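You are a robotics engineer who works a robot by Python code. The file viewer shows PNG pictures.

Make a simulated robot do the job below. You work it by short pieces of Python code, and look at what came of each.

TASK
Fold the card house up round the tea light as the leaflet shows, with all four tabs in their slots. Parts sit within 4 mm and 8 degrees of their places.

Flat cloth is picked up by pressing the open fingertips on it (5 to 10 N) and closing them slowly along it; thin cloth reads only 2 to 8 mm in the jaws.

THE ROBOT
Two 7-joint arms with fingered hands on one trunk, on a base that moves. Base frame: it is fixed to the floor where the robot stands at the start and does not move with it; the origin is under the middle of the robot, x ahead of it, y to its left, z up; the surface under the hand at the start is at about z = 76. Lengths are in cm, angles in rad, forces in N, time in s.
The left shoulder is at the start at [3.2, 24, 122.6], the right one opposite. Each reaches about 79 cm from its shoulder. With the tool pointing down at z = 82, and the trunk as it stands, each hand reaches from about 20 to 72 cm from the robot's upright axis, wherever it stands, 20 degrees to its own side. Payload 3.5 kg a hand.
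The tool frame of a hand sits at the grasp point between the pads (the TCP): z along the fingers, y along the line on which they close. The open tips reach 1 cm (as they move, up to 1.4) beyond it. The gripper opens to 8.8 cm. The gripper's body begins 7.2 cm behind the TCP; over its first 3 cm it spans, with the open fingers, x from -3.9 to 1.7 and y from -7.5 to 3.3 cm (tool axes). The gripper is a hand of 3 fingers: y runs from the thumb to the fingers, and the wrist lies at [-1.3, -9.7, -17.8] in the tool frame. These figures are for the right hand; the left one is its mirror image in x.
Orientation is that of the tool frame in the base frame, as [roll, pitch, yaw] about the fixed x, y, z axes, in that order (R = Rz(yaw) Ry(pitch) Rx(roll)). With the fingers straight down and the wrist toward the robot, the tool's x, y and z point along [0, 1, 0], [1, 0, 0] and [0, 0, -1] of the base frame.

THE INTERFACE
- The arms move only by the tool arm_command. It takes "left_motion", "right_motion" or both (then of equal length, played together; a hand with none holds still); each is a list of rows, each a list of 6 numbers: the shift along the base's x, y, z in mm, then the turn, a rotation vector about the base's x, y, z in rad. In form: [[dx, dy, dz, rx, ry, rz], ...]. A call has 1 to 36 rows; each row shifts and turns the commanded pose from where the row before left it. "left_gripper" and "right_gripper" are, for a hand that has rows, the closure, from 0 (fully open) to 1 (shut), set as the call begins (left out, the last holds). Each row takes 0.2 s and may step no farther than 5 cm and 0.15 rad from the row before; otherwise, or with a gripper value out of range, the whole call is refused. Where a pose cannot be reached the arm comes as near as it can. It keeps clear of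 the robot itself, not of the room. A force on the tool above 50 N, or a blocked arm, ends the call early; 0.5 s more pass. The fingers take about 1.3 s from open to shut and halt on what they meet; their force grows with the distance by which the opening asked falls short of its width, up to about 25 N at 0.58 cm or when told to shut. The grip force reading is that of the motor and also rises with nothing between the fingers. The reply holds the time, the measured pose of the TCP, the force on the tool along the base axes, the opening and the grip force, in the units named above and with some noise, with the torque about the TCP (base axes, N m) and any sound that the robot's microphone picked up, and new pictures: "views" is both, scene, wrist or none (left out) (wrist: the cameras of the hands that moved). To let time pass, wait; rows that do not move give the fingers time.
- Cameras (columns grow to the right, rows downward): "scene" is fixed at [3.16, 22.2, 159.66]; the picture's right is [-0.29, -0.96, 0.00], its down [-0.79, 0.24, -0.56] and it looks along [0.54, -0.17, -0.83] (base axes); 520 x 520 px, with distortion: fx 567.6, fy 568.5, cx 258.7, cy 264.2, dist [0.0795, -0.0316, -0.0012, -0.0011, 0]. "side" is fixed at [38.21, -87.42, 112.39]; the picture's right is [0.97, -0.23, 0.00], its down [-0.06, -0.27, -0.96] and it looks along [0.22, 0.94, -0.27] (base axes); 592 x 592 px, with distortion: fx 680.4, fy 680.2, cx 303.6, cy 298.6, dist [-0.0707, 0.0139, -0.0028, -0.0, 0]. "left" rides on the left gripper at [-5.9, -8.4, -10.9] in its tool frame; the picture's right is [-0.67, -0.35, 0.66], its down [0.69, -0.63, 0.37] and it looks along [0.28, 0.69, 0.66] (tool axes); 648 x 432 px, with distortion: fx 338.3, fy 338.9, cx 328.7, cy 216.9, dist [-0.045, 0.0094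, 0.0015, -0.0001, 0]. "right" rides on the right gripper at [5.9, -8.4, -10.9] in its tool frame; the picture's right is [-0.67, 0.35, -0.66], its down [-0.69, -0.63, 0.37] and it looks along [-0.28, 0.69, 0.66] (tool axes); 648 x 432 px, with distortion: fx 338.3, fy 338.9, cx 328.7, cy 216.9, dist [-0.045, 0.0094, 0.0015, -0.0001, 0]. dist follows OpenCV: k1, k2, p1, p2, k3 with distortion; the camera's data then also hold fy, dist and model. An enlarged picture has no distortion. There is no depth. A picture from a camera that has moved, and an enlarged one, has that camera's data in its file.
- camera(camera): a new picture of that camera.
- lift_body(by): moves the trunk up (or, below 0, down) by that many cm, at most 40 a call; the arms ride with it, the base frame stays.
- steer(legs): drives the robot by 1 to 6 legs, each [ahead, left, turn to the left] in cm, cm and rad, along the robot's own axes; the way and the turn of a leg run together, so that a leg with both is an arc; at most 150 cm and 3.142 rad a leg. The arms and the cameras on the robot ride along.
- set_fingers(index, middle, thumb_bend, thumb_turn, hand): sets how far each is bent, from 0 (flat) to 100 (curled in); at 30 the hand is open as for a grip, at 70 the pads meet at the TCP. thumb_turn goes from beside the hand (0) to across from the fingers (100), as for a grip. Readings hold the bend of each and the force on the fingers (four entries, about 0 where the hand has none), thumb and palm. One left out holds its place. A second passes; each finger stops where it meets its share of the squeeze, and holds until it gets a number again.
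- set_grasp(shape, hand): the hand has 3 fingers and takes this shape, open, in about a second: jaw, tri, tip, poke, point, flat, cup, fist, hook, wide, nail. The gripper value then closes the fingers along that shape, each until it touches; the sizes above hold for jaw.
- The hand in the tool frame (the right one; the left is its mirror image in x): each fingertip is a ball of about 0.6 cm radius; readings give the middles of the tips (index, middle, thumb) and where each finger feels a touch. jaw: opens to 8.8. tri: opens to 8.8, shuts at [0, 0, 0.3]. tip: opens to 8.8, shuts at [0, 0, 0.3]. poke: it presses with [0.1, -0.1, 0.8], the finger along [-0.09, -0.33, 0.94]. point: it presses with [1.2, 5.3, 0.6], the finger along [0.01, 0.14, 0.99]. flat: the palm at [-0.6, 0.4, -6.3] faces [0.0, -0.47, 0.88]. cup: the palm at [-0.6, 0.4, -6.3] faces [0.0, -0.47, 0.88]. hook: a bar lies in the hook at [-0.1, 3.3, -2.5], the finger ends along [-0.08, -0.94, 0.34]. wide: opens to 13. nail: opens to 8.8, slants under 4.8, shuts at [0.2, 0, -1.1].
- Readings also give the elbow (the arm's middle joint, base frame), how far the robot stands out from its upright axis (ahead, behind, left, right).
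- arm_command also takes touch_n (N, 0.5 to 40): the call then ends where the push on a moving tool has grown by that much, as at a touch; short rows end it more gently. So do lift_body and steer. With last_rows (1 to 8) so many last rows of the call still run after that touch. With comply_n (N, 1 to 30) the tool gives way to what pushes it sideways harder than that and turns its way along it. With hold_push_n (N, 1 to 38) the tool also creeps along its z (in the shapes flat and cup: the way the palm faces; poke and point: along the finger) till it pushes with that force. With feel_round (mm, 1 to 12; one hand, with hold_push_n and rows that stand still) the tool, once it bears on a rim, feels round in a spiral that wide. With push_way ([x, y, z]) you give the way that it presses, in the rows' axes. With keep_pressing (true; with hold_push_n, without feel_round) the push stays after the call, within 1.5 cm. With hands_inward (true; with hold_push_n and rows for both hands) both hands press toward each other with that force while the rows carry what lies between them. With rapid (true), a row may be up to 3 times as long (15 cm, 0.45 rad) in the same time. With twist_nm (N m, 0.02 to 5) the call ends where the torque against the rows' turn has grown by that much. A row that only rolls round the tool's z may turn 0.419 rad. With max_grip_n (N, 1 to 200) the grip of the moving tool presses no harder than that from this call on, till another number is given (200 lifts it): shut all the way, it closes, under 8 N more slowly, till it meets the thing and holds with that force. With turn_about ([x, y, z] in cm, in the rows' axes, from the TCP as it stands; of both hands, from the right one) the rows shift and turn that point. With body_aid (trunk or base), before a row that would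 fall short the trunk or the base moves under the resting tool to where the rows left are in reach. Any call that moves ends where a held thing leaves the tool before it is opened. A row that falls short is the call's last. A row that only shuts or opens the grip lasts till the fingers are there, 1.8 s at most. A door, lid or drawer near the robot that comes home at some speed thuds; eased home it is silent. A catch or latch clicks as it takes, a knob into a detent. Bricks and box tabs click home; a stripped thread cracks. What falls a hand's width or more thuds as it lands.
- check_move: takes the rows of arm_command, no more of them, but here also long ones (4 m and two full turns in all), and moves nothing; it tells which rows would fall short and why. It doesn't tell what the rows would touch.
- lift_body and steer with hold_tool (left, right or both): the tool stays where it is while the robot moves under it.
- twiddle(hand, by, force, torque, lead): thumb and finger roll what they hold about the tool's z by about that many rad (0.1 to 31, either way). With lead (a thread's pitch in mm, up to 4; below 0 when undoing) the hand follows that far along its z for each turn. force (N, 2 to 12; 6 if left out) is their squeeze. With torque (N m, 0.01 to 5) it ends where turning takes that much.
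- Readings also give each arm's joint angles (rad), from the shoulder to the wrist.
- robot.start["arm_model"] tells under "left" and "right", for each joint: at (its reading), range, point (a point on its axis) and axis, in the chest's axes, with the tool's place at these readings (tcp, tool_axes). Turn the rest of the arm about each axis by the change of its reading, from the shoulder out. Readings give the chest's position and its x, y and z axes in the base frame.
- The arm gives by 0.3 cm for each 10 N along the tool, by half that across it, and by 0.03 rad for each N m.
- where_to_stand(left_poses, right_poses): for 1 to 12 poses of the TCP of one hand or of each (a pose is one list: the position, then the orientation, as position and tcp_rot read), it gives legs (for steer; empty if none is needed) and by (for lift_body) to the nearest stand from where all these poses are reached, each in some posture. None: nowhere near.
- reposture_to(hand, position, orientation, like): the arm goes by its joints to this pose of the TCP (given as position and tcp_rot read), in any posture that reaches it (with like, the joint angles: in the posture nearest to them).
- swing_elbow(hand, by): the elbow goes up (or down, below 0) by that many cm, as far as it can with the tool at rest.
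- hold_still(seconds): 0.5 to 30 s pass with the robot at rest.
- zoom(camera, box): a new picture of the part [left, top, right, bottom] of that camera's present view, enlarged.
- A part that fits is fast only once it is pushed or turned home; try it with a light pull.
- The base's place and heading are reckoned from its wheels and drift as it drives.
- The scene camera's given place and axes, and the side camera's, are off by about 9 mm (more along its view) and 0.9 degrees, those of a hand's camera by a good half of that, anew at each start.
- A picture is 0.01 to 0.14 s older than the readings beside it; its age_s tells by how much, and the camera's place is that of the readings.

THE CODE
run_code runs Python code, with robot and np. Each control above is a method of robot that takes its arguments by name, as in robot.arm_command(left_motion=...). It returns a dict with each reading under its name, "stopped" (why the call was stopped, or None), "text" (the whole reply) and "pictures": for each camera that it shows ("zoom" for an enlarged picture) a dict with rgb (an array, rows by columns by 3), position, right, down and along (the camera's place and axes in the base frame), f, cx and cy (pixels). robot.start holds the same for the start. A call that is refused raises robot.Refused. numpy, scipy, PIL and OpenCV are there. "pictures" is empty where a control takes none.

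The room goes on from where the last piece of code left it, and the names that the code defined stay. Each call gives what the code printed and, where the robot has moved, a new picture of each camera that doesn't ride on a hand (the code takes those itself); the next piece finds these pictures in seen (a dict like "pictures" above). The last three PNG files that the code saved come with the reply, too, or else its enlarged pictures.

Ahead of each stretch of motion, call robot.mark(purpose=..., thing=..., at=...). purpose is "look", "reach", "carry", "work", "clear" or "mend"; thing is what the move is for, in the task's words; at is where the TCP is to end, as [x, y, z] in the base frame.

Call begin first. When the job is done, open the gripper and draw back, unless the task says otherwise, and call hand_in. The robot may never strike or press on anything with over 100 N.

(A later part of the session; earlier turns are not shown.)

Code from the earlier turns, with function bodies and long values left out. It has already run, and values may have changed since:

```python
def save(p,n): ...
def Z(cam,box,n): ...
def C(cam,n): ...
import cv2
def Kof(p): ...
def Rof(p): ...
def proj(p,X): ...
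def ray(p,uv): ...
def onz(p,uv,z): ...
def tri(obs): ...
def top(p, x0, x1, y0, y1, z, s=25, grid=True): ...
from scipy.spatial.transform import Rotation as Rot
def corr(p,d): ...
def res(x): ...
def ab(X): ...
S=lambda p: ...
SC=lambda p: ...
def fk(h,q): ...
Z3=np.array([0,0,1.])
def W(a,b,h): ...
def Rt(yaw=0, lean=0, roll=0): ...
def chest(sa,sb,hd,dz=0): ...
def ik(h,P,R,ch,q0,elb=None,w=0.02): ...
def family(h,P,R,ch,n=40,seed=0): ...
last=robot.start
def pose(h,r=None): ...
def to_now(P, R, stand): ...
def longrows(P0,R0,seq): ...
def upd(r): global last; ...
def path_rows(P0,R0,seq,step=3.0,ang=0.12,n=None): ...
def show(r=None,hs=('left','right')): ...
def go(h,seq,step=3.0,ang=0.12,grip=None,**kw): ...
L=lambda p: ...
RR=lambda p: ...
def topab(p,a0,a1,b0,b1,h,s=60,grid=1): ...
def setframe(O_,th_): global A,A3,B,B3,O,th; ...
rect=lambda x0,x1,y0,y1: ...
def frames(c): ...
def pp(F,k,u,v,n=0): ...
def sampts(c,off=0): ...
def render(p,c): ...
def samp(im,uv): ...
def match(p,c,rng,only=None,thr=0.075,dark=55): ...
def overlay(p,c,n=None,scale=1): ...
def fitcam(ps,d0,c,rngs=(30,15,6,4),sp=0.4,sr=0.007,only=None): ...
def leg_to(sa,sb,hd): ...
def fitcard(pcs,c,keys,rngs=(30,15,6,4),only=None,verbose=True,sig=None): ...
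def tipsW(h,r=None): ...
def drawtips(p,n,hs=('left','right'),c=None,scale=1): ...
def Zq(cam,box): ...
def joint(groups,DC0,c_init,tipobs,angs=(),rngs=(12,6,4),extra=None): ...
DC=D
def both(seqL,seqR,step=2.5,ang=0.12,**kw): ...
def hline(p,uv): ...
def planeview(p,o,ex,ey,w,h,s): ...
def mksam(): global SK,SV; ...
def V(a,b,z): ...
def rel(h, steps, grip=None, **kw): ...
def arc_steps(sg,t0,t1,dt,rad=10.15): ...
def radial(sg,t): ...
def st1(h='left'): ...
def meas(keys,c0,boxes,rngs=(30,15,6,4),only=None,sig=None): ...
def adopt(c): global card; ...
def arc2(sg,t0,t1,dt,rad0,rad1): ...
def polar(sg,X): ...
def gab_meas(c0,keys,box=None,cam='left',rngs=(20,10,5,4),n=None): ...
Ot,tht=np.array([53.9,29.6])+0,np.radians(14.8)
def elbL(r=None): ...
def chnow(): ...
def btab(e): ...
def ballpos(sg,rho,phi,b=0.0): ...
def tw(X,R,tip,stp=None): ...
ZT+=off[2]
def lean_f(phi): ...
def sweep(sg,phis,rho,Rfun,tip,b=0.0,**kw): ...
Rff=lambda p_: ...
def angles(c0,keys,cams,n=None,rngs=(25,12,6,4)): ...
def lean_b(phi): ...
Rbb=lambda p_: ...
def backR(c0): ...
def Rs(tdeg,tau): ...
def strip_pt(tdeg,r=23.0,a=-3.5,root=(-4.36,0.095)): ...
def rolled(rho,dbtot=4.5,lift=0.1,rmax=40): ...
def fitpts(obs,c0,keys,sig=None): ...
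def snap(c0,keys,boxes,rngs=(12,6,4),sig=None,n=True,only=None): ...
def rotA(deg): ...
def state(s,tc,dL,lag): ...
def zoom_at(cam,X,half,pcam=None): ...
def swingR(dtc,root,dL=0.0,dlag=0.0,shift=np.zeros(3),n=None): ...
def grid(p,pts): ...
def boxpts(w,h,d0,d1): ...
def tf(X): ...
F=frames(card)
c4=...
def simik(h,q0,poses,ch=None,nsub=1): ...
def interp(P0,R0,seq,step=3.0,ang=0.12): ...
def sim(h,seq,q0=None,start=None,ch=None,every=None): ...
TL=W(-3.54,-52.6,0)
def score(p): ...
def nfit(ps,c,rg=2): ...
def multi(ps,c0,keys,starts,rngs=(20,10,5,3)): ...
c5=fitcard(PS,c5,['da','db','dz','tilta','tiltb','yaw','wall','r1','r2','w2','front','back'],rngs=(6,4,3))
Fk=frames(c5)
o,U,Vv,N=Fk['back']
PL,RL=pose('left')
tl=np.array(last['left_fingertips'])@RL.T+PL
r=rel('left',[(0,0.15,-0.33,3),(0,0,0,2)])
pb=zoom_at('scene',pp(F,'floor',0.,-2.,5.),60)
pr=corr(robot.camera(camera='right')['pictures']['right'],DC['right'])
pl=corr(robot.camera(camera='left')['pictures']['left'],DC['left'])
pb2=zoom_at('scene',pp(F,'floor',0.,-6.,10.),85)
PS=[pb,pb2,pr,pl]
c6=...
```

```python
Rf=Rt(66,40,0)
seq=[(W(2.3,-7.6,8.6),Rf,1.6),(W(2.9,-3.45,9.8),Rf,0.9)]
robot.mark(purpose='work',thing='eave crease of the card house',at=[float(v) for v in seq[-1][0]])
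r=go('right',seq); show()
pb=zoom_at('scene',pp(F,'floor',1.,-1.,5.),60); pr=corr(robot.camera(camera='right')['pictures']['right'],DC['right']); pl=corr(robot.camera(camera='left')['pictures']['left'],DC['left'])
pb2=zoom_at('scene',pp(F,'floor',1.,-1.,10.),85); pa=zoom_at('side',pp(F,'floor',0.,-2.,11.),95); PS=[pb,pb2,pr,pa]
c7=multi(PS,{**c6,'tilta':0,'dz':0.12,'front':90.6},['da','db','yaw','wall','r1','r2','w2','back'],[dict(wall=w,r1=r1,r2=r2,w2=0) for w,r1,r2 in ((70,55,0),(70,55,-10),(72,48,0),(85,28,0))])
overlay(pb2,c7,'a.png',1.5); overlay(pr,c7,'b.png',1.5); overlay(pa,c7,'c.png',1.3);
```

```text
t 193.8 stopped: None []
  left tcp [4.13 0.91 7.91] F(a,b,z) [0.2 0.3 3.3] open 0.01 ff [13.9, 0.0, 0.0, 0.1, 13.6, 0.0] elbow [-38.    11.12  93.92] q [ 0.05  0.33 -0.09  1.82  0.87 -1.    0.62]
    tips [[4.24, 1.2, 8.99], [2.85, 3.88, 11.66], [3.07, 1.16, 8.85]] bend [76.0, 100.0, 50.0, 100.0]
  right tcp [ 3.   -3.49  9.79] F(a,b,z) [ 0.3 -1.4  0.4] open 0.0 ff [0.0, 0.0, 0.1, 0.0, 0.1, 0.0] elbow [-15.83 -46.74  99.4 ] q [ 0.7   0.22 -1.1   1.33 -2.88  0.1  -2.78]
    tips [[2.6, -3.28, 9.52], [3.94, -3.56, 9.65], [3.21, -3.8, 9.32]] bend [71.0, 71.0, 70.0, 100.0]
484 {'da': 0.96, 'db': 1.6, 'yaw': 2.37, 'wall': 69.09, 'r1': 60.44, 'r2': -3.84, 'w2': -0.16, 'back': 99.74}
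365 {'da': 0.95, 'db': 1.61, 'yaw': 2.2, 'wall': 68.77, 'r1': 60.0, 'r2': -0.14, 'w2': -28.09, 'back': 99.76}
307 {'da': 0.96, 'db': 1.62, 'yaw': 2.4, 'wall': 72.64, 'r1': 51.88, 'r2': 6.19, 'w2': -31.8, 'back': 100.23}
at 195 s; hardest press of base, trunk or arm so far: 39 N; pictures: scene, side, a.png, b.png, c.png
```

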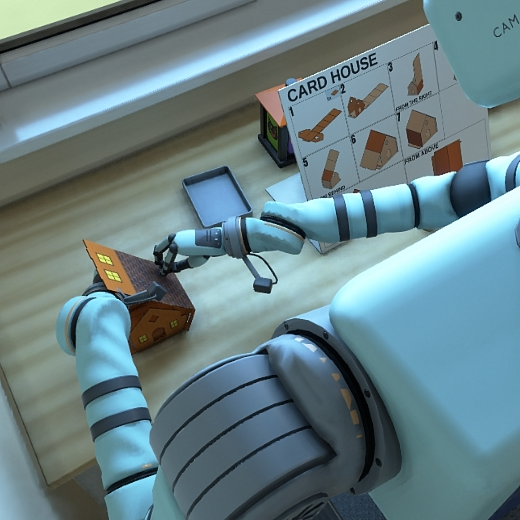

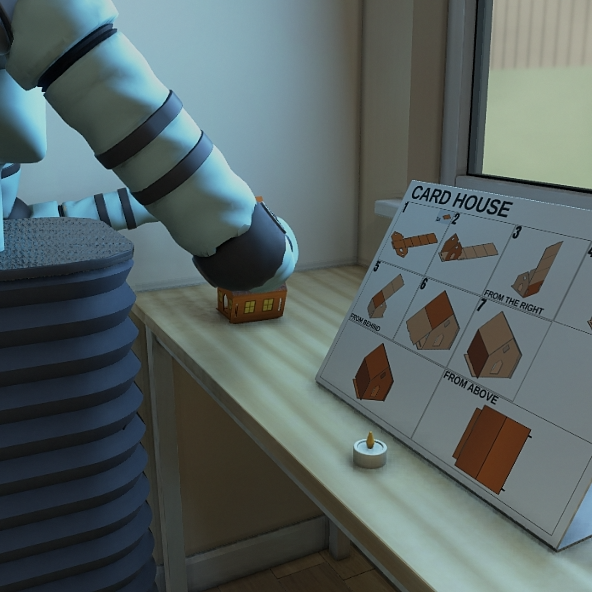

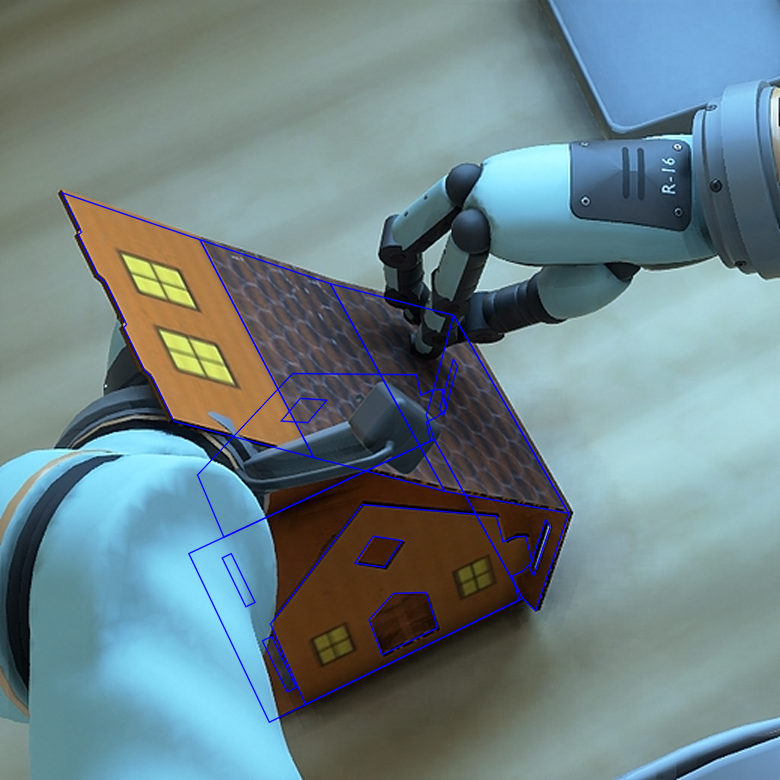

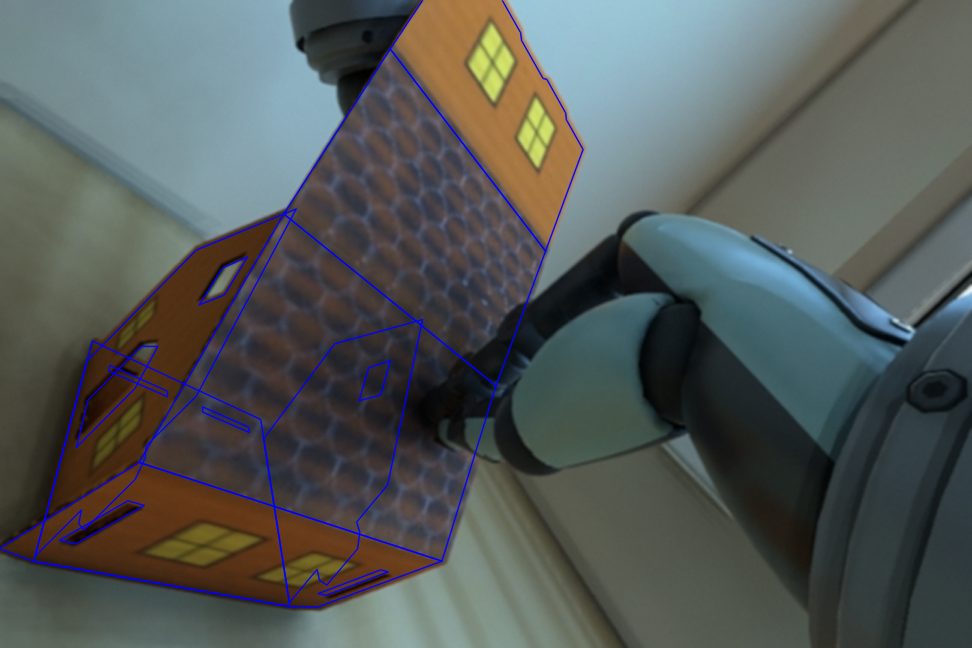

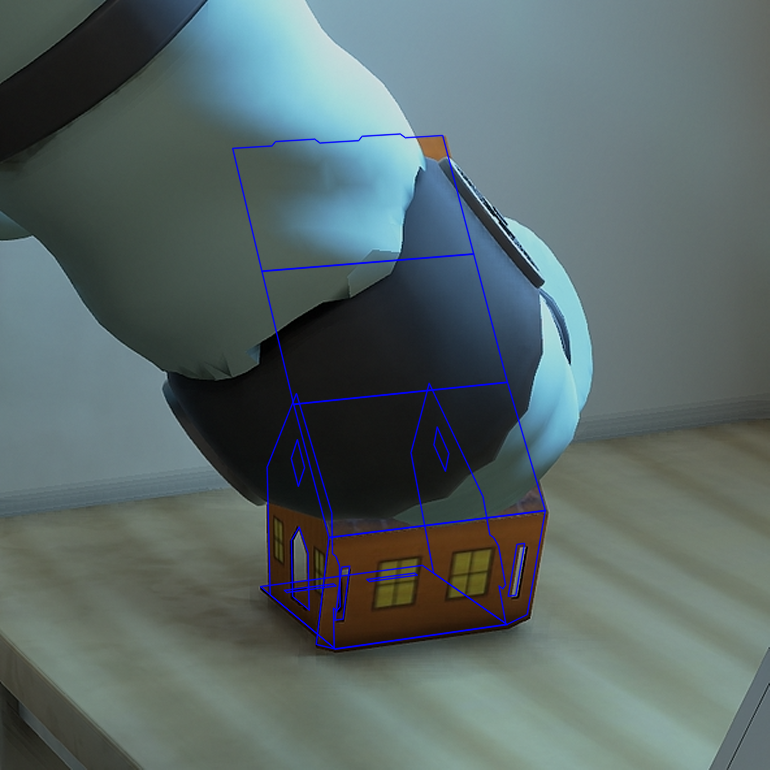

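```python
At=np.array([np.cos(tht),np.sin(tht),0]); Bt=np.array([-np.sin(tht),np.cos(tht),0])
def T(a,b,h): return np.r_[Ot,ZT]+a*At+b*Bt+h*Z3
def moved(ch,d,turn=0.):
    c=np.r_[last['robot x, y, heading'][:2],0]; Q=Rot.from_rotvec(Z3*turn).as_matrix()
    return (Q@ch[0],c+Q@(ch[1]-c)+d)
print('robot',tf(np.r_[last['robot x, y, heading'][:2],ZT]),'light',tf(TL))
Rp=Rt(-55,6,0)
for db in (-12,-16,-19):
    print('base',db)
    pre=TL+V(-1.5,0,8)-db*Bt
    q=sim('left',[(W(3.6,1.8,11.5),pose('left')[1]),(W(-4,3,14),Rt(-10,6,15)),(W(-11.5,-3,13),Rt(-25,6,5)),(W(-10,-18,11),Rt(-45,6,0)),(pre,Rp)])
    ch2=moved(chnow(),db*Bt)
    q=sim('left',[(TL+V(0,0,1),Rp),(TL+V(-2,1,8),Rp)],q,(pre+db*Bt,Rp),ch2)
    ch3=moved(chnow(),-7*Bt); st=(TL+V(-2,1,8)+(-7-db)*Bt,Rp)
    q=sim('left',[(W(-9.5,-12,11),Rp),(W(-8,2.5,13),Rp),(W(1.2,2.5,13),Rp),(W(1.2,2,1.2),Rp)],q,st,ch3)
print('right')
for qq in ([-0.4,0.3,-0.3,2.0,-2.6,0.0,-2.6],[-0.5,0.45,-0.2,2.1,-2.7,0.1,-2.7],[-0.3,0.5,0.0,2.0,-2.7,0.1,-2.7]):
    p,R,pts,_=fk('right',np.array(qq)); Rch,pch=chnow(); print(qq,'tcp',tf(Rch@p+pch)[0],'elbow',tf(Rch@pts[3]+pch)[0],'wrist',tf(Rch@pts[5]+pch)[0],'cam',tf(Rch@(p+R@[5.9,-8.4,-10.9])+pch)[0])
```

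```text
robot [[-43.  -22.7   0. ]] light [[ -8.4 -55.6   0. ]]
base -12
  tcp [ 3.6  1.8 11.5] q [ 0.05  0.36 -0.06  1.93  0.91 -1.12  0.71] elbow_t [-37.5  11.7  18.6] wrist_t [-9.7  7.1 24.5] err 0.0
  tcp [-4.  3. 14.] q [-0.03  0.61 -0.1   2.18  1.12 -1.35  0.63] elbow_t [-39.9  18.3  21.9] wrist_t [-14.1   8.4  29.7] err 0.0
  tcp [-11.5  -3.   13. ] q [-0.17  0.59 -0.28  2.42  0.92 -1.4   0.52] elbow_t [-44.5  17.2  21.6] wrist_t [-21.1   2.6  29.5] err 0.0
  tcp [-10. -18.  11.] q [ 0.09  0.32 -0.68  2.22  0.74 -1.51  0.43] elbow_t [-36.9   8.9  17.8] wrist_t [-18.6 -11.   27.7] err 0.0
  tcp [ -6.  -40.6   8. ] q [ 0.46 -0.2  -0.91  1.46  0.5  -1.26  0.41] elbow_t [-28.2  -7.9  20.4] wrist_t [-14.7 -32.9  24.7] err 0.0
  tcp [ -3.5 -52.6   1. ] q [ 0.51 -0.19 -0.95  1.17  0.45 -0.94  0.31] elbow_t [-27.1 -20.1  21. ] wrist_t [-13.2 -45.   17.7] err 0.0
  tcp [ -5.5 -51.6   8. ] q [ 0.43 -0.17 -0.91  1.51  0.51 -1.28  0.41] elbow_t [-28.7 -19.   20. ] wrist_t [-15.1 -43.9  24.7] err 0.0
  tcp [ -9.5 -12.   11. ] q [ 0.05  0.78 -0.45  2.23  1.24 -1.21  0.03] elbow_t [-37.6  14.5  24.6] wrist_t [-15.9  -4.1  27.7] err 0.0
  tcp [-8.   2.5 13. ] q [-0.07  1.09 -0.17  2.03  1.79 -1.08 -0.46] elbow_t [-39.9  20.8  32.4] wrist_t [-13.3  10.2  29.7] err 0.0
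  tcp [ 1.2  2.5 13. ] q [ 0.28  0.98 -0.32  1.73  1.83 -1.19 -0.46] elbow_t [-31.5  18.2  30.6] wrist_t [-4.1  9.5 29.7] err 0.0
  tcp [1.2 2.  1.2] q [ 0.25  0.75 -0.37  1.42  1.74 -1.09 -0.79] elbow_t [-31.6  13.5  25.1] wrist_t [-4.1  9.  17.9] err 0.0
base -16
  tcp [ 3.6  1.8 11.5] q [ 0.05  0.36 -0.06  1.93  0.91 -1.12  0.71] elbow_t [-37.5  11.7  18.6] wrist_t [-9.7  7.1 24.5] err 0.0
  tcp [-4.  3. 14.] q [-0.03  0.61 -0.1   2.18  1.12 -1.35  0.63] elbow_t [-39.9  18.3  21.9] wrist_t [-14.1   8.4  29.7] err 0.0
  tcp [-11.5  -3.   13. ] q [-0.17  0.59 -0.28  2.42  0.92 -1.4   0.52] elbow_t [-44.5  17.2  21.6] wrist_t [-21.1   2.6  29.5] err 0.0
  tcp [-10. -18.  11.] q [ 0.09  0.32 -0.68  2.22  0.74 -1.51  0.43] elbow_t [-36.9   8.9  17.8] wrist_t [-18.6 -11.   27.7] err 0.0
  tcp [ -6.3 -36.6   8. ] q [ 0.4  -0.09 -0.89  1.6   0.56 -1.31  0.38] elbow_t [-29.1  -4.7  19.2] wrist_t [-14.7 -28.9  24.7] err 0.0
  tcp [ -3.5 -52.6   1. ] q [ 0.43 -0.08 -0.93  1.34  0.5  -1.    0.27] elbow_t [-28.1 -20.6  19.6] wrist_t [-13.2 -45.   17.7] err 0.0
  tcp [ -5.5 -51.6   8. ] q [ 0.37 -0.06 -0.89  1.65  0.57 -1.32  0.38] elbow_t [-29.6 -19.8  18.9] wrist_t [-15.1 -43.9  24.7] err 0.0
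  tcp [ -9.5 -12.   11. ] q [ 0.05  0.79 -0.45  2.23  1.24 -1.21  0.03] elbow_t [-37.6  14.6  24.7] wrist_t [-15.9  -4.1  27.7] err 0.0
  tcp [-8.   2.5 13. ] q [-0.06  1.09 -0.17  2.03  1.79 -1.08 -0.46] elbow_t [-39.9  20.8  32.5] wrist_t [-13.3  10.2  29.7] err 0.0
  tcp [ 1.2  2.5 13. ] q [ 0.28  0.98 -0.32  1.73  1.83 -1.19 -0.46] elbow_t [-31.5  18.3  30.6] wrist_t [-4.1  9.5 29.7] err 0.0
  tcp [1.2 2.  1.2] q [ 0.25  0.75 -0.37  1.42  1.74 -1.09 -0.79] elbow_t [-31.6  13.5  25.1] wrist_t [-4.1  9.  17.9] err 0.0
base -19
  tcp [ 3.6  1.8 11.5] q [ 0.05  0.36 -0.06  1.93  0.91 -1.12  0.71] elbow_t [-37.5  11.7  18.6] wrist_t [-9.7  7.1 24.5] err 0.0
  tcp [-4.  3. 14.] q [-0.03  0.61 -0.1   2.18  1.12 -1.35  0.63] elbow_t [-39.9  18.3  21.9] wrist_t [-14.1   8.4  29.7] err 0.0
  tcp [-11.5  -3.   13. ] q [-0.17  0.59 -0.28  2.42  0.92 -1.4   0.52] elbow_t [-44.5  17.2  21.6] wrist_t [-21.1   2.6  29.5] err 0.0
  tcp [-10. -18.  11.] q [ 0.09  0.32 -0.68  2.22  0.74 -1.51  0.43] elbow_t [-36.9   8.9  17.8] wrist_t [-18.6 -11.   27.7] err 0.0
  tcp [ -6.5 -33.7   8. ] q [ 0.36 -0.02 -0.87  1.7   0.61 -1.34  0.36] elbow_t [-29.8  -2.3  18.6] wrist_t [-14.7 -25.9  24.7] err 0.0
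  tcp [ -3.5 -52.6   1. ] q [ 0.39 -0.   -0.9   1.44  0.55 -1.03  0.24] elbow_t [-29.  -21.1  18.8] wrist_t [-13.2 -45.   17.7] err 0.0
  tcp [ -5.5 -51.6   8. ] q [ 0.34  0.01 -0.87  1.75  0.62 -1.35  0.36] elbow_t [-30.3 -20.3  18.3] wrist_t [-15.1 -43.9  24.7] err 0.0
  tcp [ -9.5 -12.   11. ] q [ 0.05  0.79 -0.45  2.23  1.24 -1.21  0.03] elbow_t [-37.5  14.6  24.7] wrist_t [-15.9  -4.1  27.7] err 0.0
  tcp [-8.   2.5 13. ] q [-0.06  1.1  -0.17  2.03  1.79 -1.08 -0.46] elbow_t [-39.8  20.8  32.5] wrist_t [-13.3  10.2  29.7] err 0.0
  tcp [ 1.2  2.5 13. ] q [ 0.28  0.99 -0.32  1.73  1.83 -1.19 -0.46] elbow_t [-31.4  18.3  30.6] wrist_t [-4.1  9.5 29.7] err 0.0
  tcp [1.2 2.  1.2] q [ 0.25  0.75 -0.37  1.42  1.74 -1.08 -0.79] elbow_t [-31.6  13.5  25.2] wrist_t [-4.1  9.  17.9] err 0.0
right
[-0.4, 0.3, -0.3, 2.0, -2.6, 0.0, -2.6] tcp [ -6.4 -38.9  11.7] elbow [-51.9 -54.5  19.9] wrist [-24.7 -47.3  14.4] cam [-20.2 -39.   17.6]
[-0.5, 0.45, -0.2, 2.1, -2.7, 0.1, -2.7] tcp [ -9.2 -45.3  10.8] elbow [-54.6 -58.7  22.8] wrist [-27.2 -52.9  16.6] cam [-22.8 -43.9  16.9]
[-0.3, 0.5, 0.0, 2.0, -2.7, 0.1, -2.7] tcp [ -0.3 -54.5  16.5] elbow [-48.4 -61.1  21.5] wrist [-19.8 -59.2  19.8] cam [-14.5 -50.7  19.7]
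at 195 s; hardest press of base, trunk or arm so far: 39 N; pictures: none, as the robot has not moved
```

```python
RL=pose('left')[1]; Rp=Rt(-55,6,0)
print('out')
q=sim('left',[(W(3.4,1.6,11.0),RL),(W(-3,2.5,12.3),RL),(W(-11,0.5,11.5),RL),(W(-11.5,-12,11),Rt(-10,6,15)),(W(-10,-22,10),Rt(-30,6,5)),(TL+V(-1.5,0,8)+17*Bt,Rp)])
def tuck(h,P,R,q,ch,bt):
    p,_,pts,_=fk(h,np.array(q)); e=ch[0]@pts[3]+ch[1]
    for _ in range(4):
        tgt=e+(bt-btab(e))*Bt; q,err,pts=ik(h,P,R,ch,np.array(q),tgt,0.05); e=pts[3]
    return q
for db in (-4,-7,-10):
    ch3=moved(chnow(),db*Bt); print('base',-22.7+db)
    for yaw in (-50,-60):
        Rp=Rt(yaw,6,0); P0=W(-9.5,-10,10.5)
        q=tuck('left',P0,Rp,[0.05,0.78,-0.45,2.23,1.24,-1.21,0.03],ch3,-22.7+db+21)
        print(' yaw',yaw); sim('left',[(P0,Rp),(W(-8,3,11),Rp),(W(1.2,3,11),Rp),(W(1.2,2,1.2),Rp)],q,(P0,Rp),ch3)
```

```text
out
  tcp [ 3.4  1.6 11. ] q [ 0.04  0.36 -0.07  1.92  0.9  -1.1   0.7 ] elbow_t [-37.8  11.5  18.5] wrist_t [-9.9  6.9 24. ] err 0.0
  tcp [-3.   2.5 12.3] q [-0.15  0.4  -0.03  2.14  0.94 -1.13  0.72] elbow_t [-43.9  12.9  19.2] wrist_t [-16.2   8.3  25.3] err 0.0
  tcp [-11.    0.5  11.5] q [-0.43  0.36 -0.06  2.32  0.87 -1.03  0.64] elbow_t [-52.6  11.2  21. ] wrist_t [-24.4   6.9  24.5] err 0.0
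  tcp [-11.5 -12.   11. ] q [-0.26  0.18 -0.45  2.35  0.54 -1.43  0.66] elbow_t [-47.7   5.1  17.8] wrist_t [-22.7  -6.   26.7] err 0.0
  tcp [-10. -22.  10.] q [-0.04  0.07 -0.7   2.14  0.44 -1.5   0.55] elbow_t [-41.2   1.4  16.7] wrist_t [-20.3 -15.7  26.5] err 0.0
  tcp [ -6.4 -35.6   8. ] q [ 0.34 -0.1  -0.84  1.64  0.56 -1.33  0.32] elbow_t [-30.5  -4.7  18.7] wrist_t [-14.7 -27.9  24.7] err 0.0
base -26.7
 yaw -50
  tcp [ -9.5 -10.   10.5] q [-0.14 -0.1   0.02  2.23  1.19 -1.97 -0.26] elbow_t [-43.3  -5.7  16.9] wrist_t [-16.7  -2.5  27.2] err 0.0
  tcp [-8.  3. 11.] q [-0.02  0.18  0.33  2.07  1.6  -2.05 -0.29] elbow_t [-40.1   3.6  17.3] wrist_t [-14.1  10.3  27.7] err 0.0
  tcp [ 1.2  3.  11. ] q [ 0.25  0.19  0.32  1.77  1.48 -2.   -0.34] elbow_t [-31.4   3.2  18.5] wrist_t [-5.   9.6 27.7] err 0.0
  tcp [1.2 2.  1.2] q [ 0.22  0.08  0.35  1.51  1.26 -1.72 -0.73] elbow_t [-32.5   0.2  17.7] wrist_t [-5.   8.6 17.9] err 0.0
 yaw -60
  tcp [ -9.5 -10.   10.5] q [-0.07 -0.11  0.08  2.18  1.37 -2.15 -0.3 ] elbow_t [-41.3  -5.7  16.8] wrist_t [-14.8  -1.7  27.2] err 0.0
  tcp [-8.  3. 11.] q [ 0.04  0.19  0.36  2.    1.76 -2.23 -0.32] elbow_t [-38.1   3.8  17.5] wrist_t [-12.3  11.1  27.7] err 0.0
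  tcp [ 1.2  3.  11. ] q [ 0.31  0.18  0.36  1.69  1.61 -2.17 -0.4 ] elbow_t [-29.5   3.   19.1] wrist_t [-3.1 10.4 27.7] err 0.0
  tcp [1.2 2.  1.2] q [ 0.3   0.07  0.42  1.42  1.33 -1.9  -0.83] elbow_t [-30.3  -0.1  18.3] wrist_t [-3.2  9.4 17.9] err 0.0
base -29.7
 yaw -50
  tcp [ -9.5 -10.   10.5] q [-0.12 -0.11  0.15  2.23  1.3  -2.06 -0.29] elbow_t [-42.8  -8.7  16.9] wrist_t [-16.7  -2.5  27.2] err 0.0
  tcp [-8.  3. 11.] q [ 0.    0.19  0.43  2.02  1.68 -2.14 -0.31] elbow_t [-39.3   1.   17.4] wrist_t [-14.1  10.3  27.7] err 0.0
  tcp [ 1.2  3.  11. ] q [ 0.27  0.2   0.41  1.72  1.53 -2.07 -0.37] elbow_t [-30.8   0.6  18.8] wrist_t [-5.   9.6 27.7] err 0.0
  tcp [1.2 2.  1.2] q [ 0.25  0.09  0.46  1.46  1.29 -1.8  -0.78] elbow_t [-31.6  -2.4  18. ] wrist_t [-5.   8.6 17.9] err 0.0
 yaw -60
  tcp [ -9.5 -10.   10.5] q [-0.05 -0.12  0.2   2.17  1.47 -2.26 -0.31] elbow_t [-40.7  -8.7  16.8] wrist_t [-14.8  -1.7  27.2] err 0.0
  tcp [-8.  3. 11.] q [ 0.07  0.2   0.45  1.95  1.84 -2.32 -0.33] elbow_t [-37.4   1.4  17.6] wrist_t [-12.3  11.1  27.7] err 0.0
  tcp [ 1.2  3.  11. ] q [ 0.34  0.19  0.46  1.64  1.65 -2.27 -0.43] elbow_t [-28.8   0.4  19.4] wrist_t [-3.1 10.4 27.7] err 0.0
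  tcp [1.2 2.  1.2] q [ 0.34  0.08  0.53  1.37  1.35 -1.98 -0.87] elbow_t [-29.2  -2.7  18.7] wrist_t [-3.2  9.4 17.9] err 0.0
base -32.7
 yaw -50
  tcp [ -9.5 -10.   10.5] q [-0.08 -0.13  0.28  2.21  1.4  -2.17 -0.31] elbow_t [-41.8 -11.7  16.8] wrist_t [-16.7  -2.5  27.2] err 0.0
  tcp [-8.  3. 11.] q [ 0.04  0.2   0.53  1.96  1.75 -2.23 -0.33] elbow_t [-38.3  -1.5  17.6] wrist_t [-14.1  10.3  27.7] err 0.0
  tcp [ 1.2  3.  11. ] q [ 0.31  0.2   0.51  1.67  1.57 -2.16 -0.41] elbow_t [-29.8  -2.   19.2] wrist_t [-5.   9.6 27.7] err 0.0
  tcp [1.2 2.  1.2] q [ 0.3   0.1   0.57  1.41  1.31 -1.87 -0.83] elbow_t [-30.4  -5.   18.4] wrist_t [-5.   8.6 17.9] err 0.0
 yaw -60
  tcp [ -9.5 -10.   10.5] q [-0.01 -0.13  0.33  2.15  1.59 -2.39 -0.3 ] elbow_t [-39.7 -11.7  16.8] wrist_t [-14.8  -1.7  27.2] err 0.0
  tcp [-8.  3. 11.] q [ 0.1   0.21  0.54  1.88  1.92 -2.43 -0.32] elbow_t [-36.4  -1.1  17.9] wrist_t [-12.3  11.1  27.7] err 0.0
  tcp [ 1.2  3.  11. ] q [ 0.38  0.19  0.57  1.58  1.69 -2.38 -0.44] elbow_t [-27.6  -2.5  19.9] wrist_t [-3.1 10.4 27.7] err 0.0
  tcp [1.2 2.  1.2] q [ 0.39  0.09  0.66  1.31  1.34 -2.07 -0.91] elbow_t [-27.8  -5.3  19.3] wrist_t [-3.2  9.4 17.9] err 0.0
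at 195 s; hardest press of base, trunk or arm so far: 39 N; pictures: none, as the robot has not moved
```

```python
def jpose(h,q,ch=None):
    Rch,pch=ch or chnow(); p,R,pts,_=fk(h,np.array(q,float)); return Rch@p+pch,Rch@R,pts@Rch.T+pch
Rf=Rt(66,40,0)
w1=(W(2.2,-10.8,10.6),Rf,2.0)
q1=simik('right',last['right_joint angles'],interp(*pose('right'),[w1]))[-1][0]
qm=np.array([0.0,0.5,-0.75,2.05,-2.75,0.1,-2.75]); qe=np.array([-0.5,0.62,0.0,2.2,-2.7,0.1,-2.7])
seqRpark=[w1]
for qa,qb,n in ((q1,qm,3),(qm,qe,3)):
    for f in np.linspace(0,1,n+1)[1:]:
        P,R,pts=jpose('right',qa+(qb-qa)*f); seqRpark.append((P,R,4.5)); print('tcp',tf(P)[0],'wrist',tf(pts[5])[0],'elbow',tf(pts[3])[0],'cam',tf(P+R@[5.9,-8.4,-10.9])[0],'knuckle',tf(P+R@[0,3.5,-3.5])[0])
rows=path_rows(*pose('right'),seqRpark,4.5,0.14); print(len(rows),robot.check_move(right_motion=rows)['text'][:300])
print(np.round(simik('right',last['right_joint angles'],interp(*pose('right'),seqRpark))[-1][0],2))
```

```text
tcp [ -3.6 -15.6  12.1] wrist [-11.9 -33.3  17.5] elbow [-27.2 -57.3  21.5] cam [-15.5 -24.3  15. ] knuckle [ -2.8 -16.1  16.9]
tcp [ -6.7 -18.1  14.3] wrist [-16.2 -35.7  17.8] elbow [-33.4 -58.6  19.8] cam [-19.  -26.1  17.2] knuckle [ -5.5 -19.5  18.8]
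tcp [ -9.3 -21.7  16.7] wrist [-20.3 -38.5  18.9] elbow [-39.9 -59.6  19.5] cam [-22.2 -28.7  19.6] knuckle [ -7.8 -23.7  20.9]
tcp [ -5.9 -31.7  16.4] wrist [-20.7 -45.4  19.2] elbow [-44.7 -61.2  20.6] cam [-20.1 -35.5  19.8] knuckle [ -5.  -34.   20.7]
tcp [ -5.2 -42.6  16.7] wrist [-22.5 -52.6  20.3] elbow [-49.4 -62.5  22.6] cam [-19.7 -43.   20.2] knuckle [ -4.7 -44.8  21.1]
tcp [ -6.7 -53.2  18.2] wrist [-25.5 -59.3  22.5] elbow [-53.8 -63.7  25.4] cam [-21.  -50.4  21.6] knuckle [ -6.5 -54.9  22.8]
19 every row is in reach
right fingertips at the last pose, as now bent (base frame): [[60.9, -23.0, 93.9], [61.7, -24.1, 93.6], [60.9, -23.6, 93.4]]
[-0.5   0.63 -0.    2.2  -2.79  0.1  -2.61]
at 195 s; hardest press of base, trunk or arm so far: 39 N; pictures: scene, side
```

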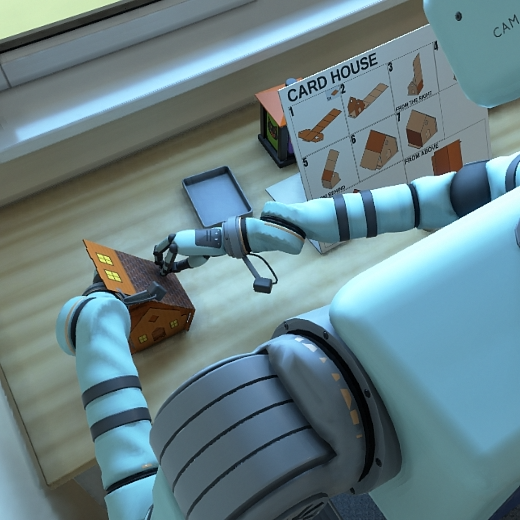

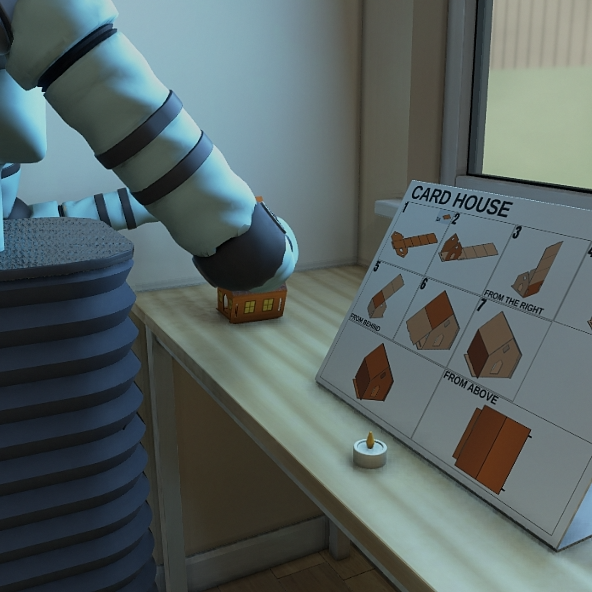

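```python
seqR=[w1]+[(P+Z3*dz,R,4.5) for (P,R,_),dz in zip([seqRpark[i] for i in (2,3,5,6)],(3,4,4,3))]
rows=path_rows(*pose('right'),seqR,4.5,0.14); t_=robot.check_move(right_motion=rows)['text']; print(len(rows),t_[:100]); assert 'every row' in t_
robot.mark(purpose='clear',thing='roof panel of the card house',at=[float(v) for v in seqR[-1][0]])
r=go('right',seqR,step=4.5,ang=0.14); show()
pb=zoom_at('scene',pp(F,'floor',1.,-1.,5.),60); pb2=zoom_at('scene',pp(F,'floor',1.,-3.,10.),85); pa=zoom_at('side',pp(F,'floor',0.,-2.,11.),95); pa2=zoom_at('side',pp(F,'floor',0.,-2.,4.),45); PS=[pb,pb2,pa,pa2]
c8=multi(PS,{**c7,'r2':0,'w2':0},['da','db','yaw','wall','r1','r2','w2','back','front'],[dict(wall=w,r1=r1) for w,r1 in ((60,30),(60,38))])
overlay(pb2,c8,'a.png',1.5); overlay(pa,c8,'c.png',1.3);
```

```text
18 every row is in reach
right fingertips at the last pose, as now bent (base frame): [[60.9, -23.0, 96
t 199.3 stopped: None []
  left tcp [4.12 0.87 7.9 ] F(a,b,z) [-0.6  0.2  3.7] open 0.01 ff [13.6, 0.0, 0.0, 0.1, 13.4, 0.0] elbow [-37.52  11.18  93.83] q [ 0.05  0.33 -0.09  1.82  0.87 -1.    0.62]
    tips [[4.22, 1.17, 8.98], [2.84, 3.86, 11.65], [3.06, 1.12, 8.84]] bend [76.0, 100.0, 51.0, 100.0]
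  right tcp [ -1.93 -50.05  20.92] F(a,b,z) [-0.4 -0.1  0.7] open 0.0 ff [0.0, 0.0, 0.0, 0.0, 0.0, 0.0] elbow [-47.79 -65.39 101.92] q [-0.5   0.66  0.05  2.29 -2.78  0.19 -2.6 ]
    tips [[-1.96, -49.46, 20.97], [-1.36, -50.83, 20.5], [-1.99, -50.21, 20.63]] bend [71.0, 71.0, 70.0, 100.0]
1336 {'da': 0.97, 'db': 1.48, 'yaw': 2.56, 'wall': 66.69, 'r1': 32.91, 'r2': -0.17, 'w2': -0.14, 'back': 97.81, 'front': 90.66}
1319 {'da': 0.97, 'db': 1.48, 'yaw': 2.58, 'wall': 66.7, 'r1': 32.88, 'r2': -0.11, 'w2': -0.26, 'back': 97.77, 'front': 90.83}
at 199 s; hardest press of base, trunk or arm so far: 39 N; pictures: scene, side, a.png, c.png
```

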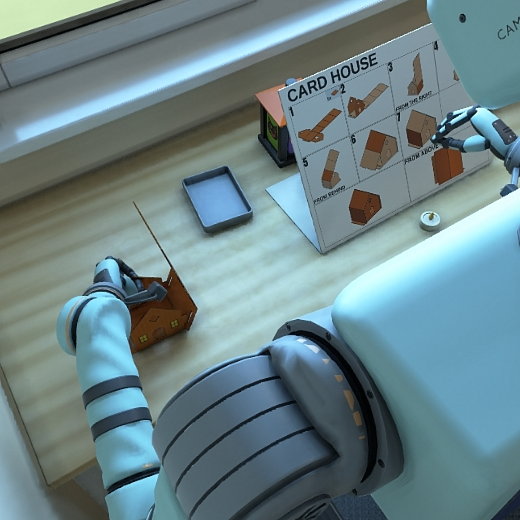

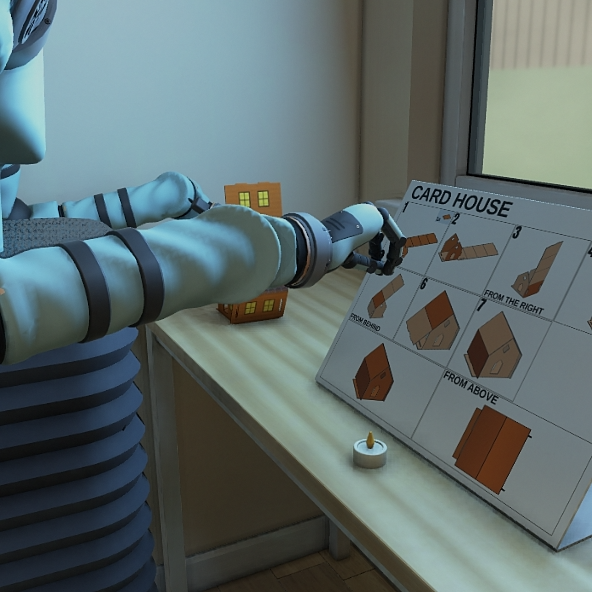

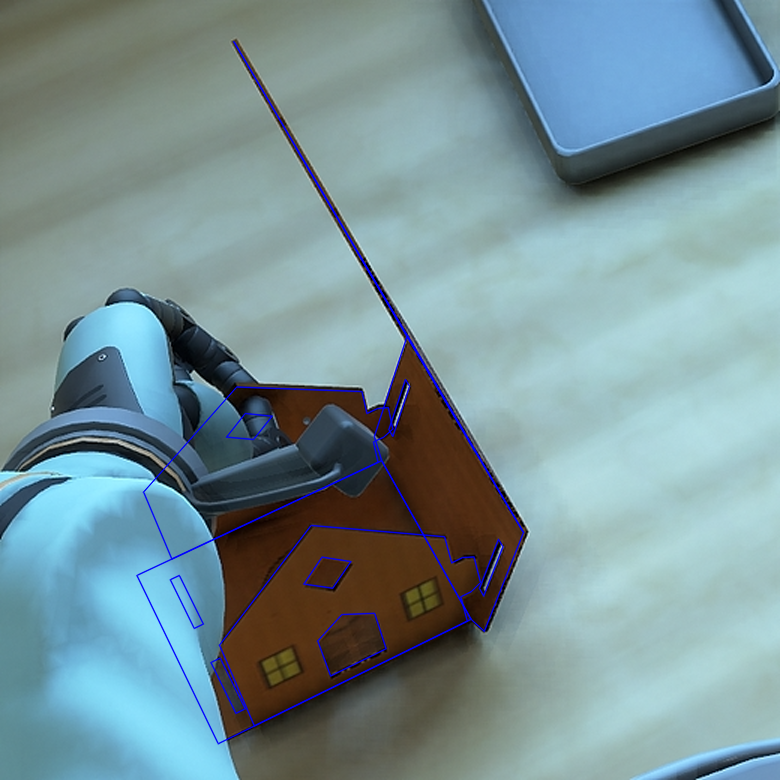

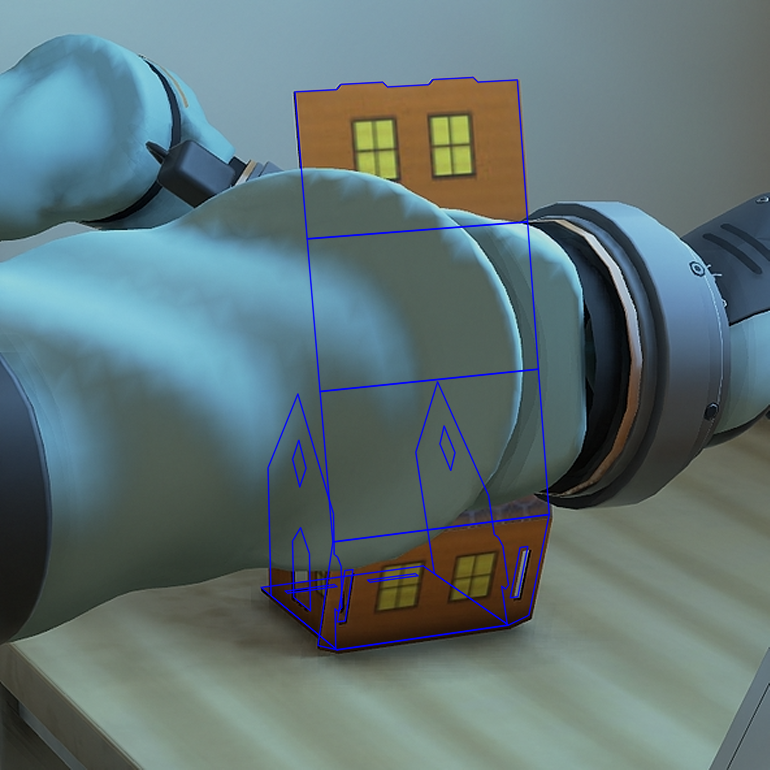

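```python
PL,RL=pose('left'); Rp=Rt(-52,6,0); DB=-16.0
pre=TL+V(-1.2,0.8,8)-DB*Bt
seqL=[(PL+V(0.15,0.3,3.2),RL,1.7),(W(-3,2.6,12.3),RL,4.),(W(-11,0.5,11.8),RL,4.5),(W(-11.5,-12,11),Rt(-10,6,15),4.5),(W(-10,-22,10),Rt(-30,6,5),4.5),(pre,Rp,4.5)]
rows=[[float(v) for v in np.r_[V(0.15,0,0.03)*10,0,0,0]]]*3+path_rows(PL,RL,seqL,4.5,0.14)
ext=path_rows(pre,Rp,[(TL+V(0,0,1)-DB*Bt,Rp)],4.5)
print(len(rows),robot.check_move(left_motion=rows+ext)['text'][:400])
sim('left',seqL);
```

```text
20 every row is in reach
left fingertips at the last pose, as now bent (base frame): [[56.4, -11.0, 77.8], [56.3, -9.7, 81.6], [55.6, -10.2, 77.8]]
  tcp [ 4.3  1.2 11.1] q [ 0.07  0.35 -0.07  1.9   0.9  -1.11  0.71] elbow_t [-36.9  11.1  18.4] wrist_t [-9.1  6.5 24.1] err 0.0
  tcp [-3.   2.6 12.3] q [-0.15  0.41 -0.02  2.14  0.96 -1.13  0.72] elbow_t [-43.9  13.   19.2] wrist_t [-16.2   8.5  25.3] err 0.0
  tcp [-11.    0.5  11.8] q [-0.42  0.37 -0.05  2.33  0.88 -1.04  0.65] elbow_t [-52.5  11.3  20.9] wrist_t [-24.4   7.   24.8] err 0.0
  tcp [-11.5 -12.   11. ] q [-0.25  0.19 -0.45  2.35  0.54 -1.43  0.67] elbow_t [-47.6   5.3  17.7] wrist_t [-22.7  -6.   26.7] err 0.0
  tcp [-10. -22.  10.] q [-0.03  0.07 -0.7   2.15  0.45 -1.51  0.56] elbow_t [-41.1   1.5  16.5] wrist_t [-20.3 -15.7  26.5] err 0.0
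  tcp [ -6.  -35.8   8. ] q [ 0.34 -0.12 -0.84  1.63  0.51 -1.34  0.37] elbow_t [-30.8  -5.2  18.6] wrist_t [-14.9 -28.4  24.7] err 0.0
at 199 s; hardest press of base, trunk or arm so far: 39 N; pictures: scene, side
```

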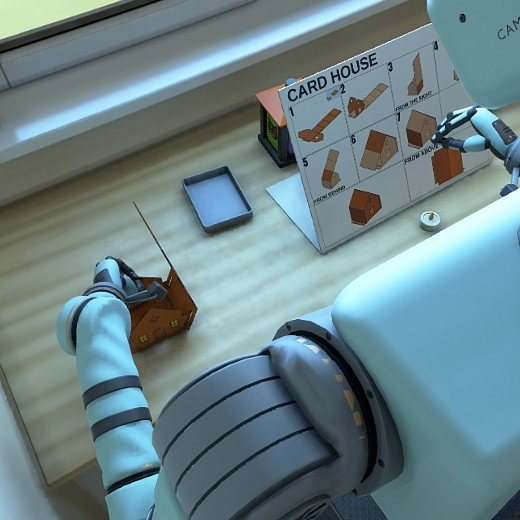

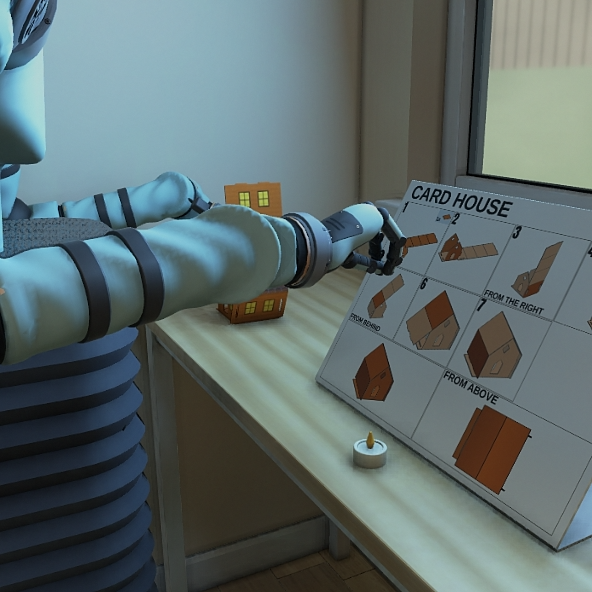

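```python
robot.mark(purpose='clear',thing='back gable of the card house',at=[float(v) for v in seqL[0][0]])
r=rel('left',[(0.35,0,0.12,3),(0,0,0,2),(-0.1,0.3,3.1,3)],grip=0.62); show(hs=('left',))
pb=zoom_at('scene',pp(F,'floor',1.,-1.,5.),60); pb2=zoom_at('scene',pp(F,'floor',1.,-3.,10.),85); pa2=zoom_at('side',pp(F,'floor',0.,-2.,4.),45); pl=corr(robot.camera(camera='left')['pictures']['left'],DC['left']); PS=[pb,pb2,pa2,pl]
c9=multi(PS,{**c8,'back':90},['da','db','yaw','wall','r1','r2','w2','back','front'],[dict(back=90)])
overlay(pb,c9,'a.png',1.5); overlay(pl,c9,'c.png',1.5);
```

```text
t 201.4 stopped: None []
  left tcp [ 4.52  1.09 10.98] F(a,b,z) [-0.2  0.6  0.6] open 3.35 ff [0.0, 0.0, 0.0, 0.0, 0.1, 0.1] elbow [-36.8   11.73  94.  ] q [ 0.08  0.35 -0.07  1.9   0.89 -1.11  0.71]
    tips [[6.48, 1.91, 12.28], [3.41, 3.65, 13.98], [2.06, 1.12, 11.79]] bend [64.0, 93.0, 45.0, 100.0]
1200 {'da': 0.92, 'db': 1.47, 'yaw': 2.21, 'wall': 67.17, 'r1': 32.2, 'r2': -0.24, 'w2': 0.15, 'back': 92.35, 'front': 93.73}
at 201 s; hardest press of base, trunk or arm so far: 39 N; pictures: scene, side, a.png, c.png
```

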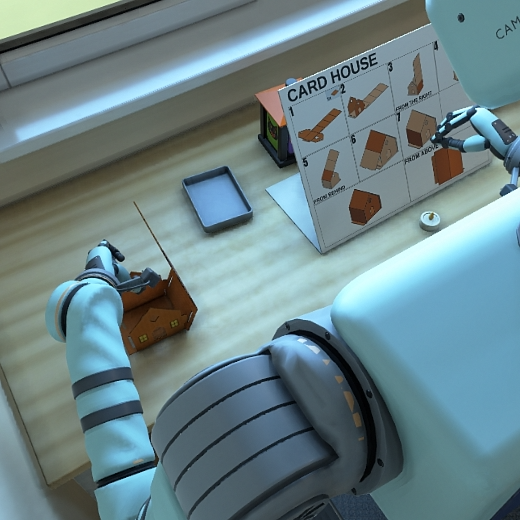

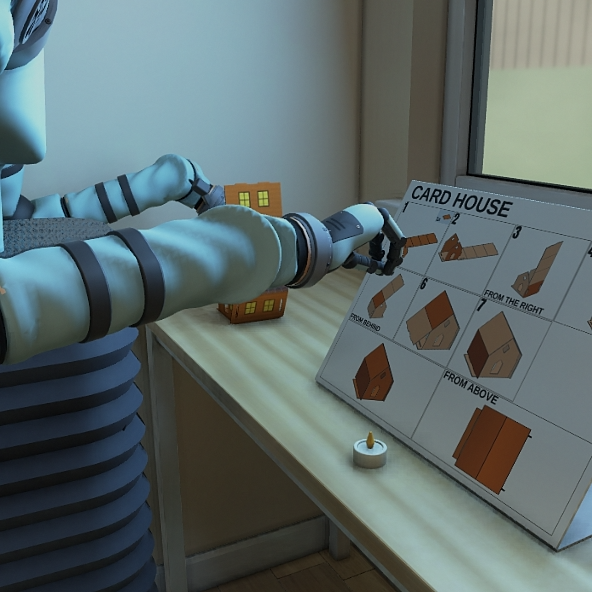

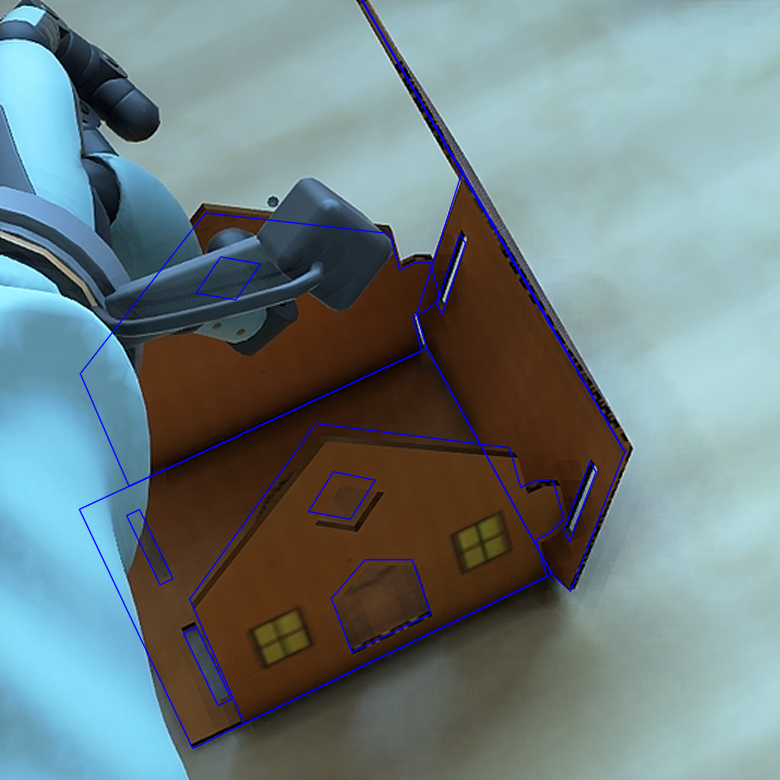

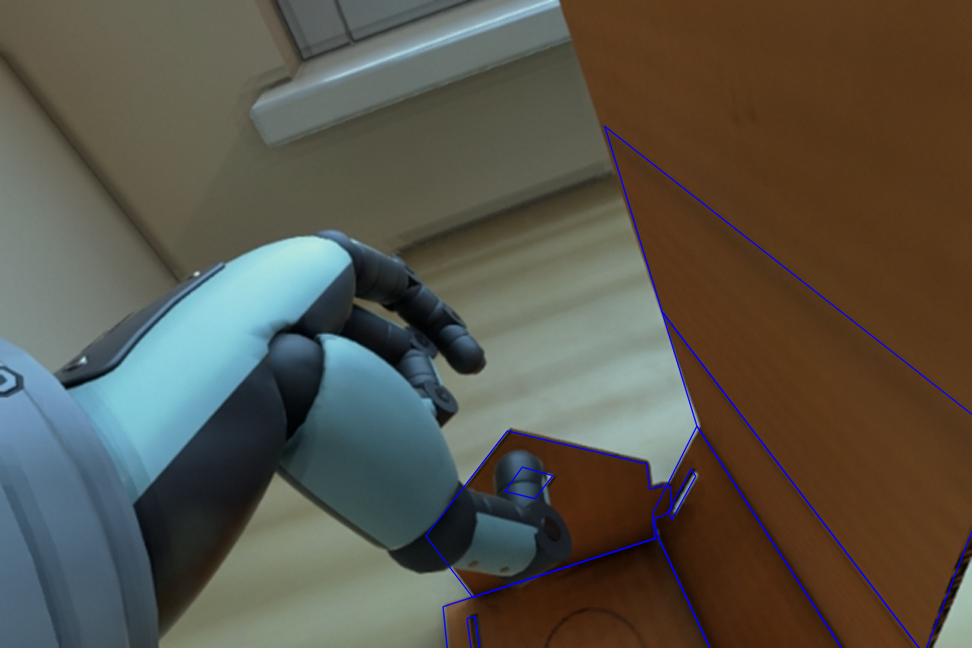

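```python
c9['front']=90.6; c9['back']=91.0
robot.mark(purpose='reach',thing='tea light',at=[float(v) for v in TL+V(0,0,1.0)])
r=go('left',seqL[1:],step=4.5,ang=0.14); show(hs=('left',)); print(elbL())
r=upd(robot.set_grasp(shape='tip',hand='left')); show(hs=('left',))
print(r['robot x, y, heading'],tht, r['stands out'])
pb=zoom_at('scene',pp(F,'floor',1.,-1.,5.),60); pb2=zoom_at('scene',pp(F,'floor',1.,-3.,10.),85); pa2=zoom_at('side',pp(F,'floor',0.,-2.,4.),45)
c9=fitcard([pb,pb2,pa2],c9,['da','db','yaw','wall','r1','r2','w2','back','front'],rngs=(6,4,3))
overlay(pb,c9,'a.png',1.5); C('left','b.png'); C('right','c.png');
```

```text
t 205.0 stopped: None []
  left tcp [ -6.15 -35.72   7.76] F(a,b,z) [-0.4  0.3  1.2] open 3.33 ff [0.1, 0.0, 0.1, 0.1, 0.1, 0.0] elbow [-23.38   0.48  96.76] q [ 0.58  0.06 -1.07  1.65  0.59 -1.26  0.69]
    tips [[-4.95, -37.46, 9.07], [-5.94, -34.77, 11.74], [-7.77, -33.94, 8.75]] bend [64.0, 93.0, 45.0, 100.0]
-1.1
t 205.9 stopped: None []
  left tcp [ -6.   -35.82   7.77] F(a,b,z) [ 0.4 -0.4  0.1] open 8.2 ff [0.0, 0.0, 0.0, 0.0, 0.0, 0.0] elbow [-23.38   0.48  96.76] q [ 0.58  0.06 -1.07  1.65  0.6  -1.26  0.69]
    tips [[-2.94, -39.72, 8.07], [-5.77, -34.86, 11.75], [-8.93, -31.94, 7.11]] bend [30.0, 93.0, 37.0, 99.0]
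[18.11, -3.29, 0.258] 0.2583087292951608 [38.3, 26.4, 30.1, 49.1]
n [615, 837, 6] med 0.51 {'da': 0.95, 'db': 1.46, 'yaw': 2.27, 'wall': 67.25, 'r1': 32.24, 'r2': -0.13, 'w2': -0.8, 'back': 91.64, 'front': 272.52}
at 206 s; hardest press of base, trunk or arm so far: 39 N; pictures: scene, side, a.png, b.png, c.png
```

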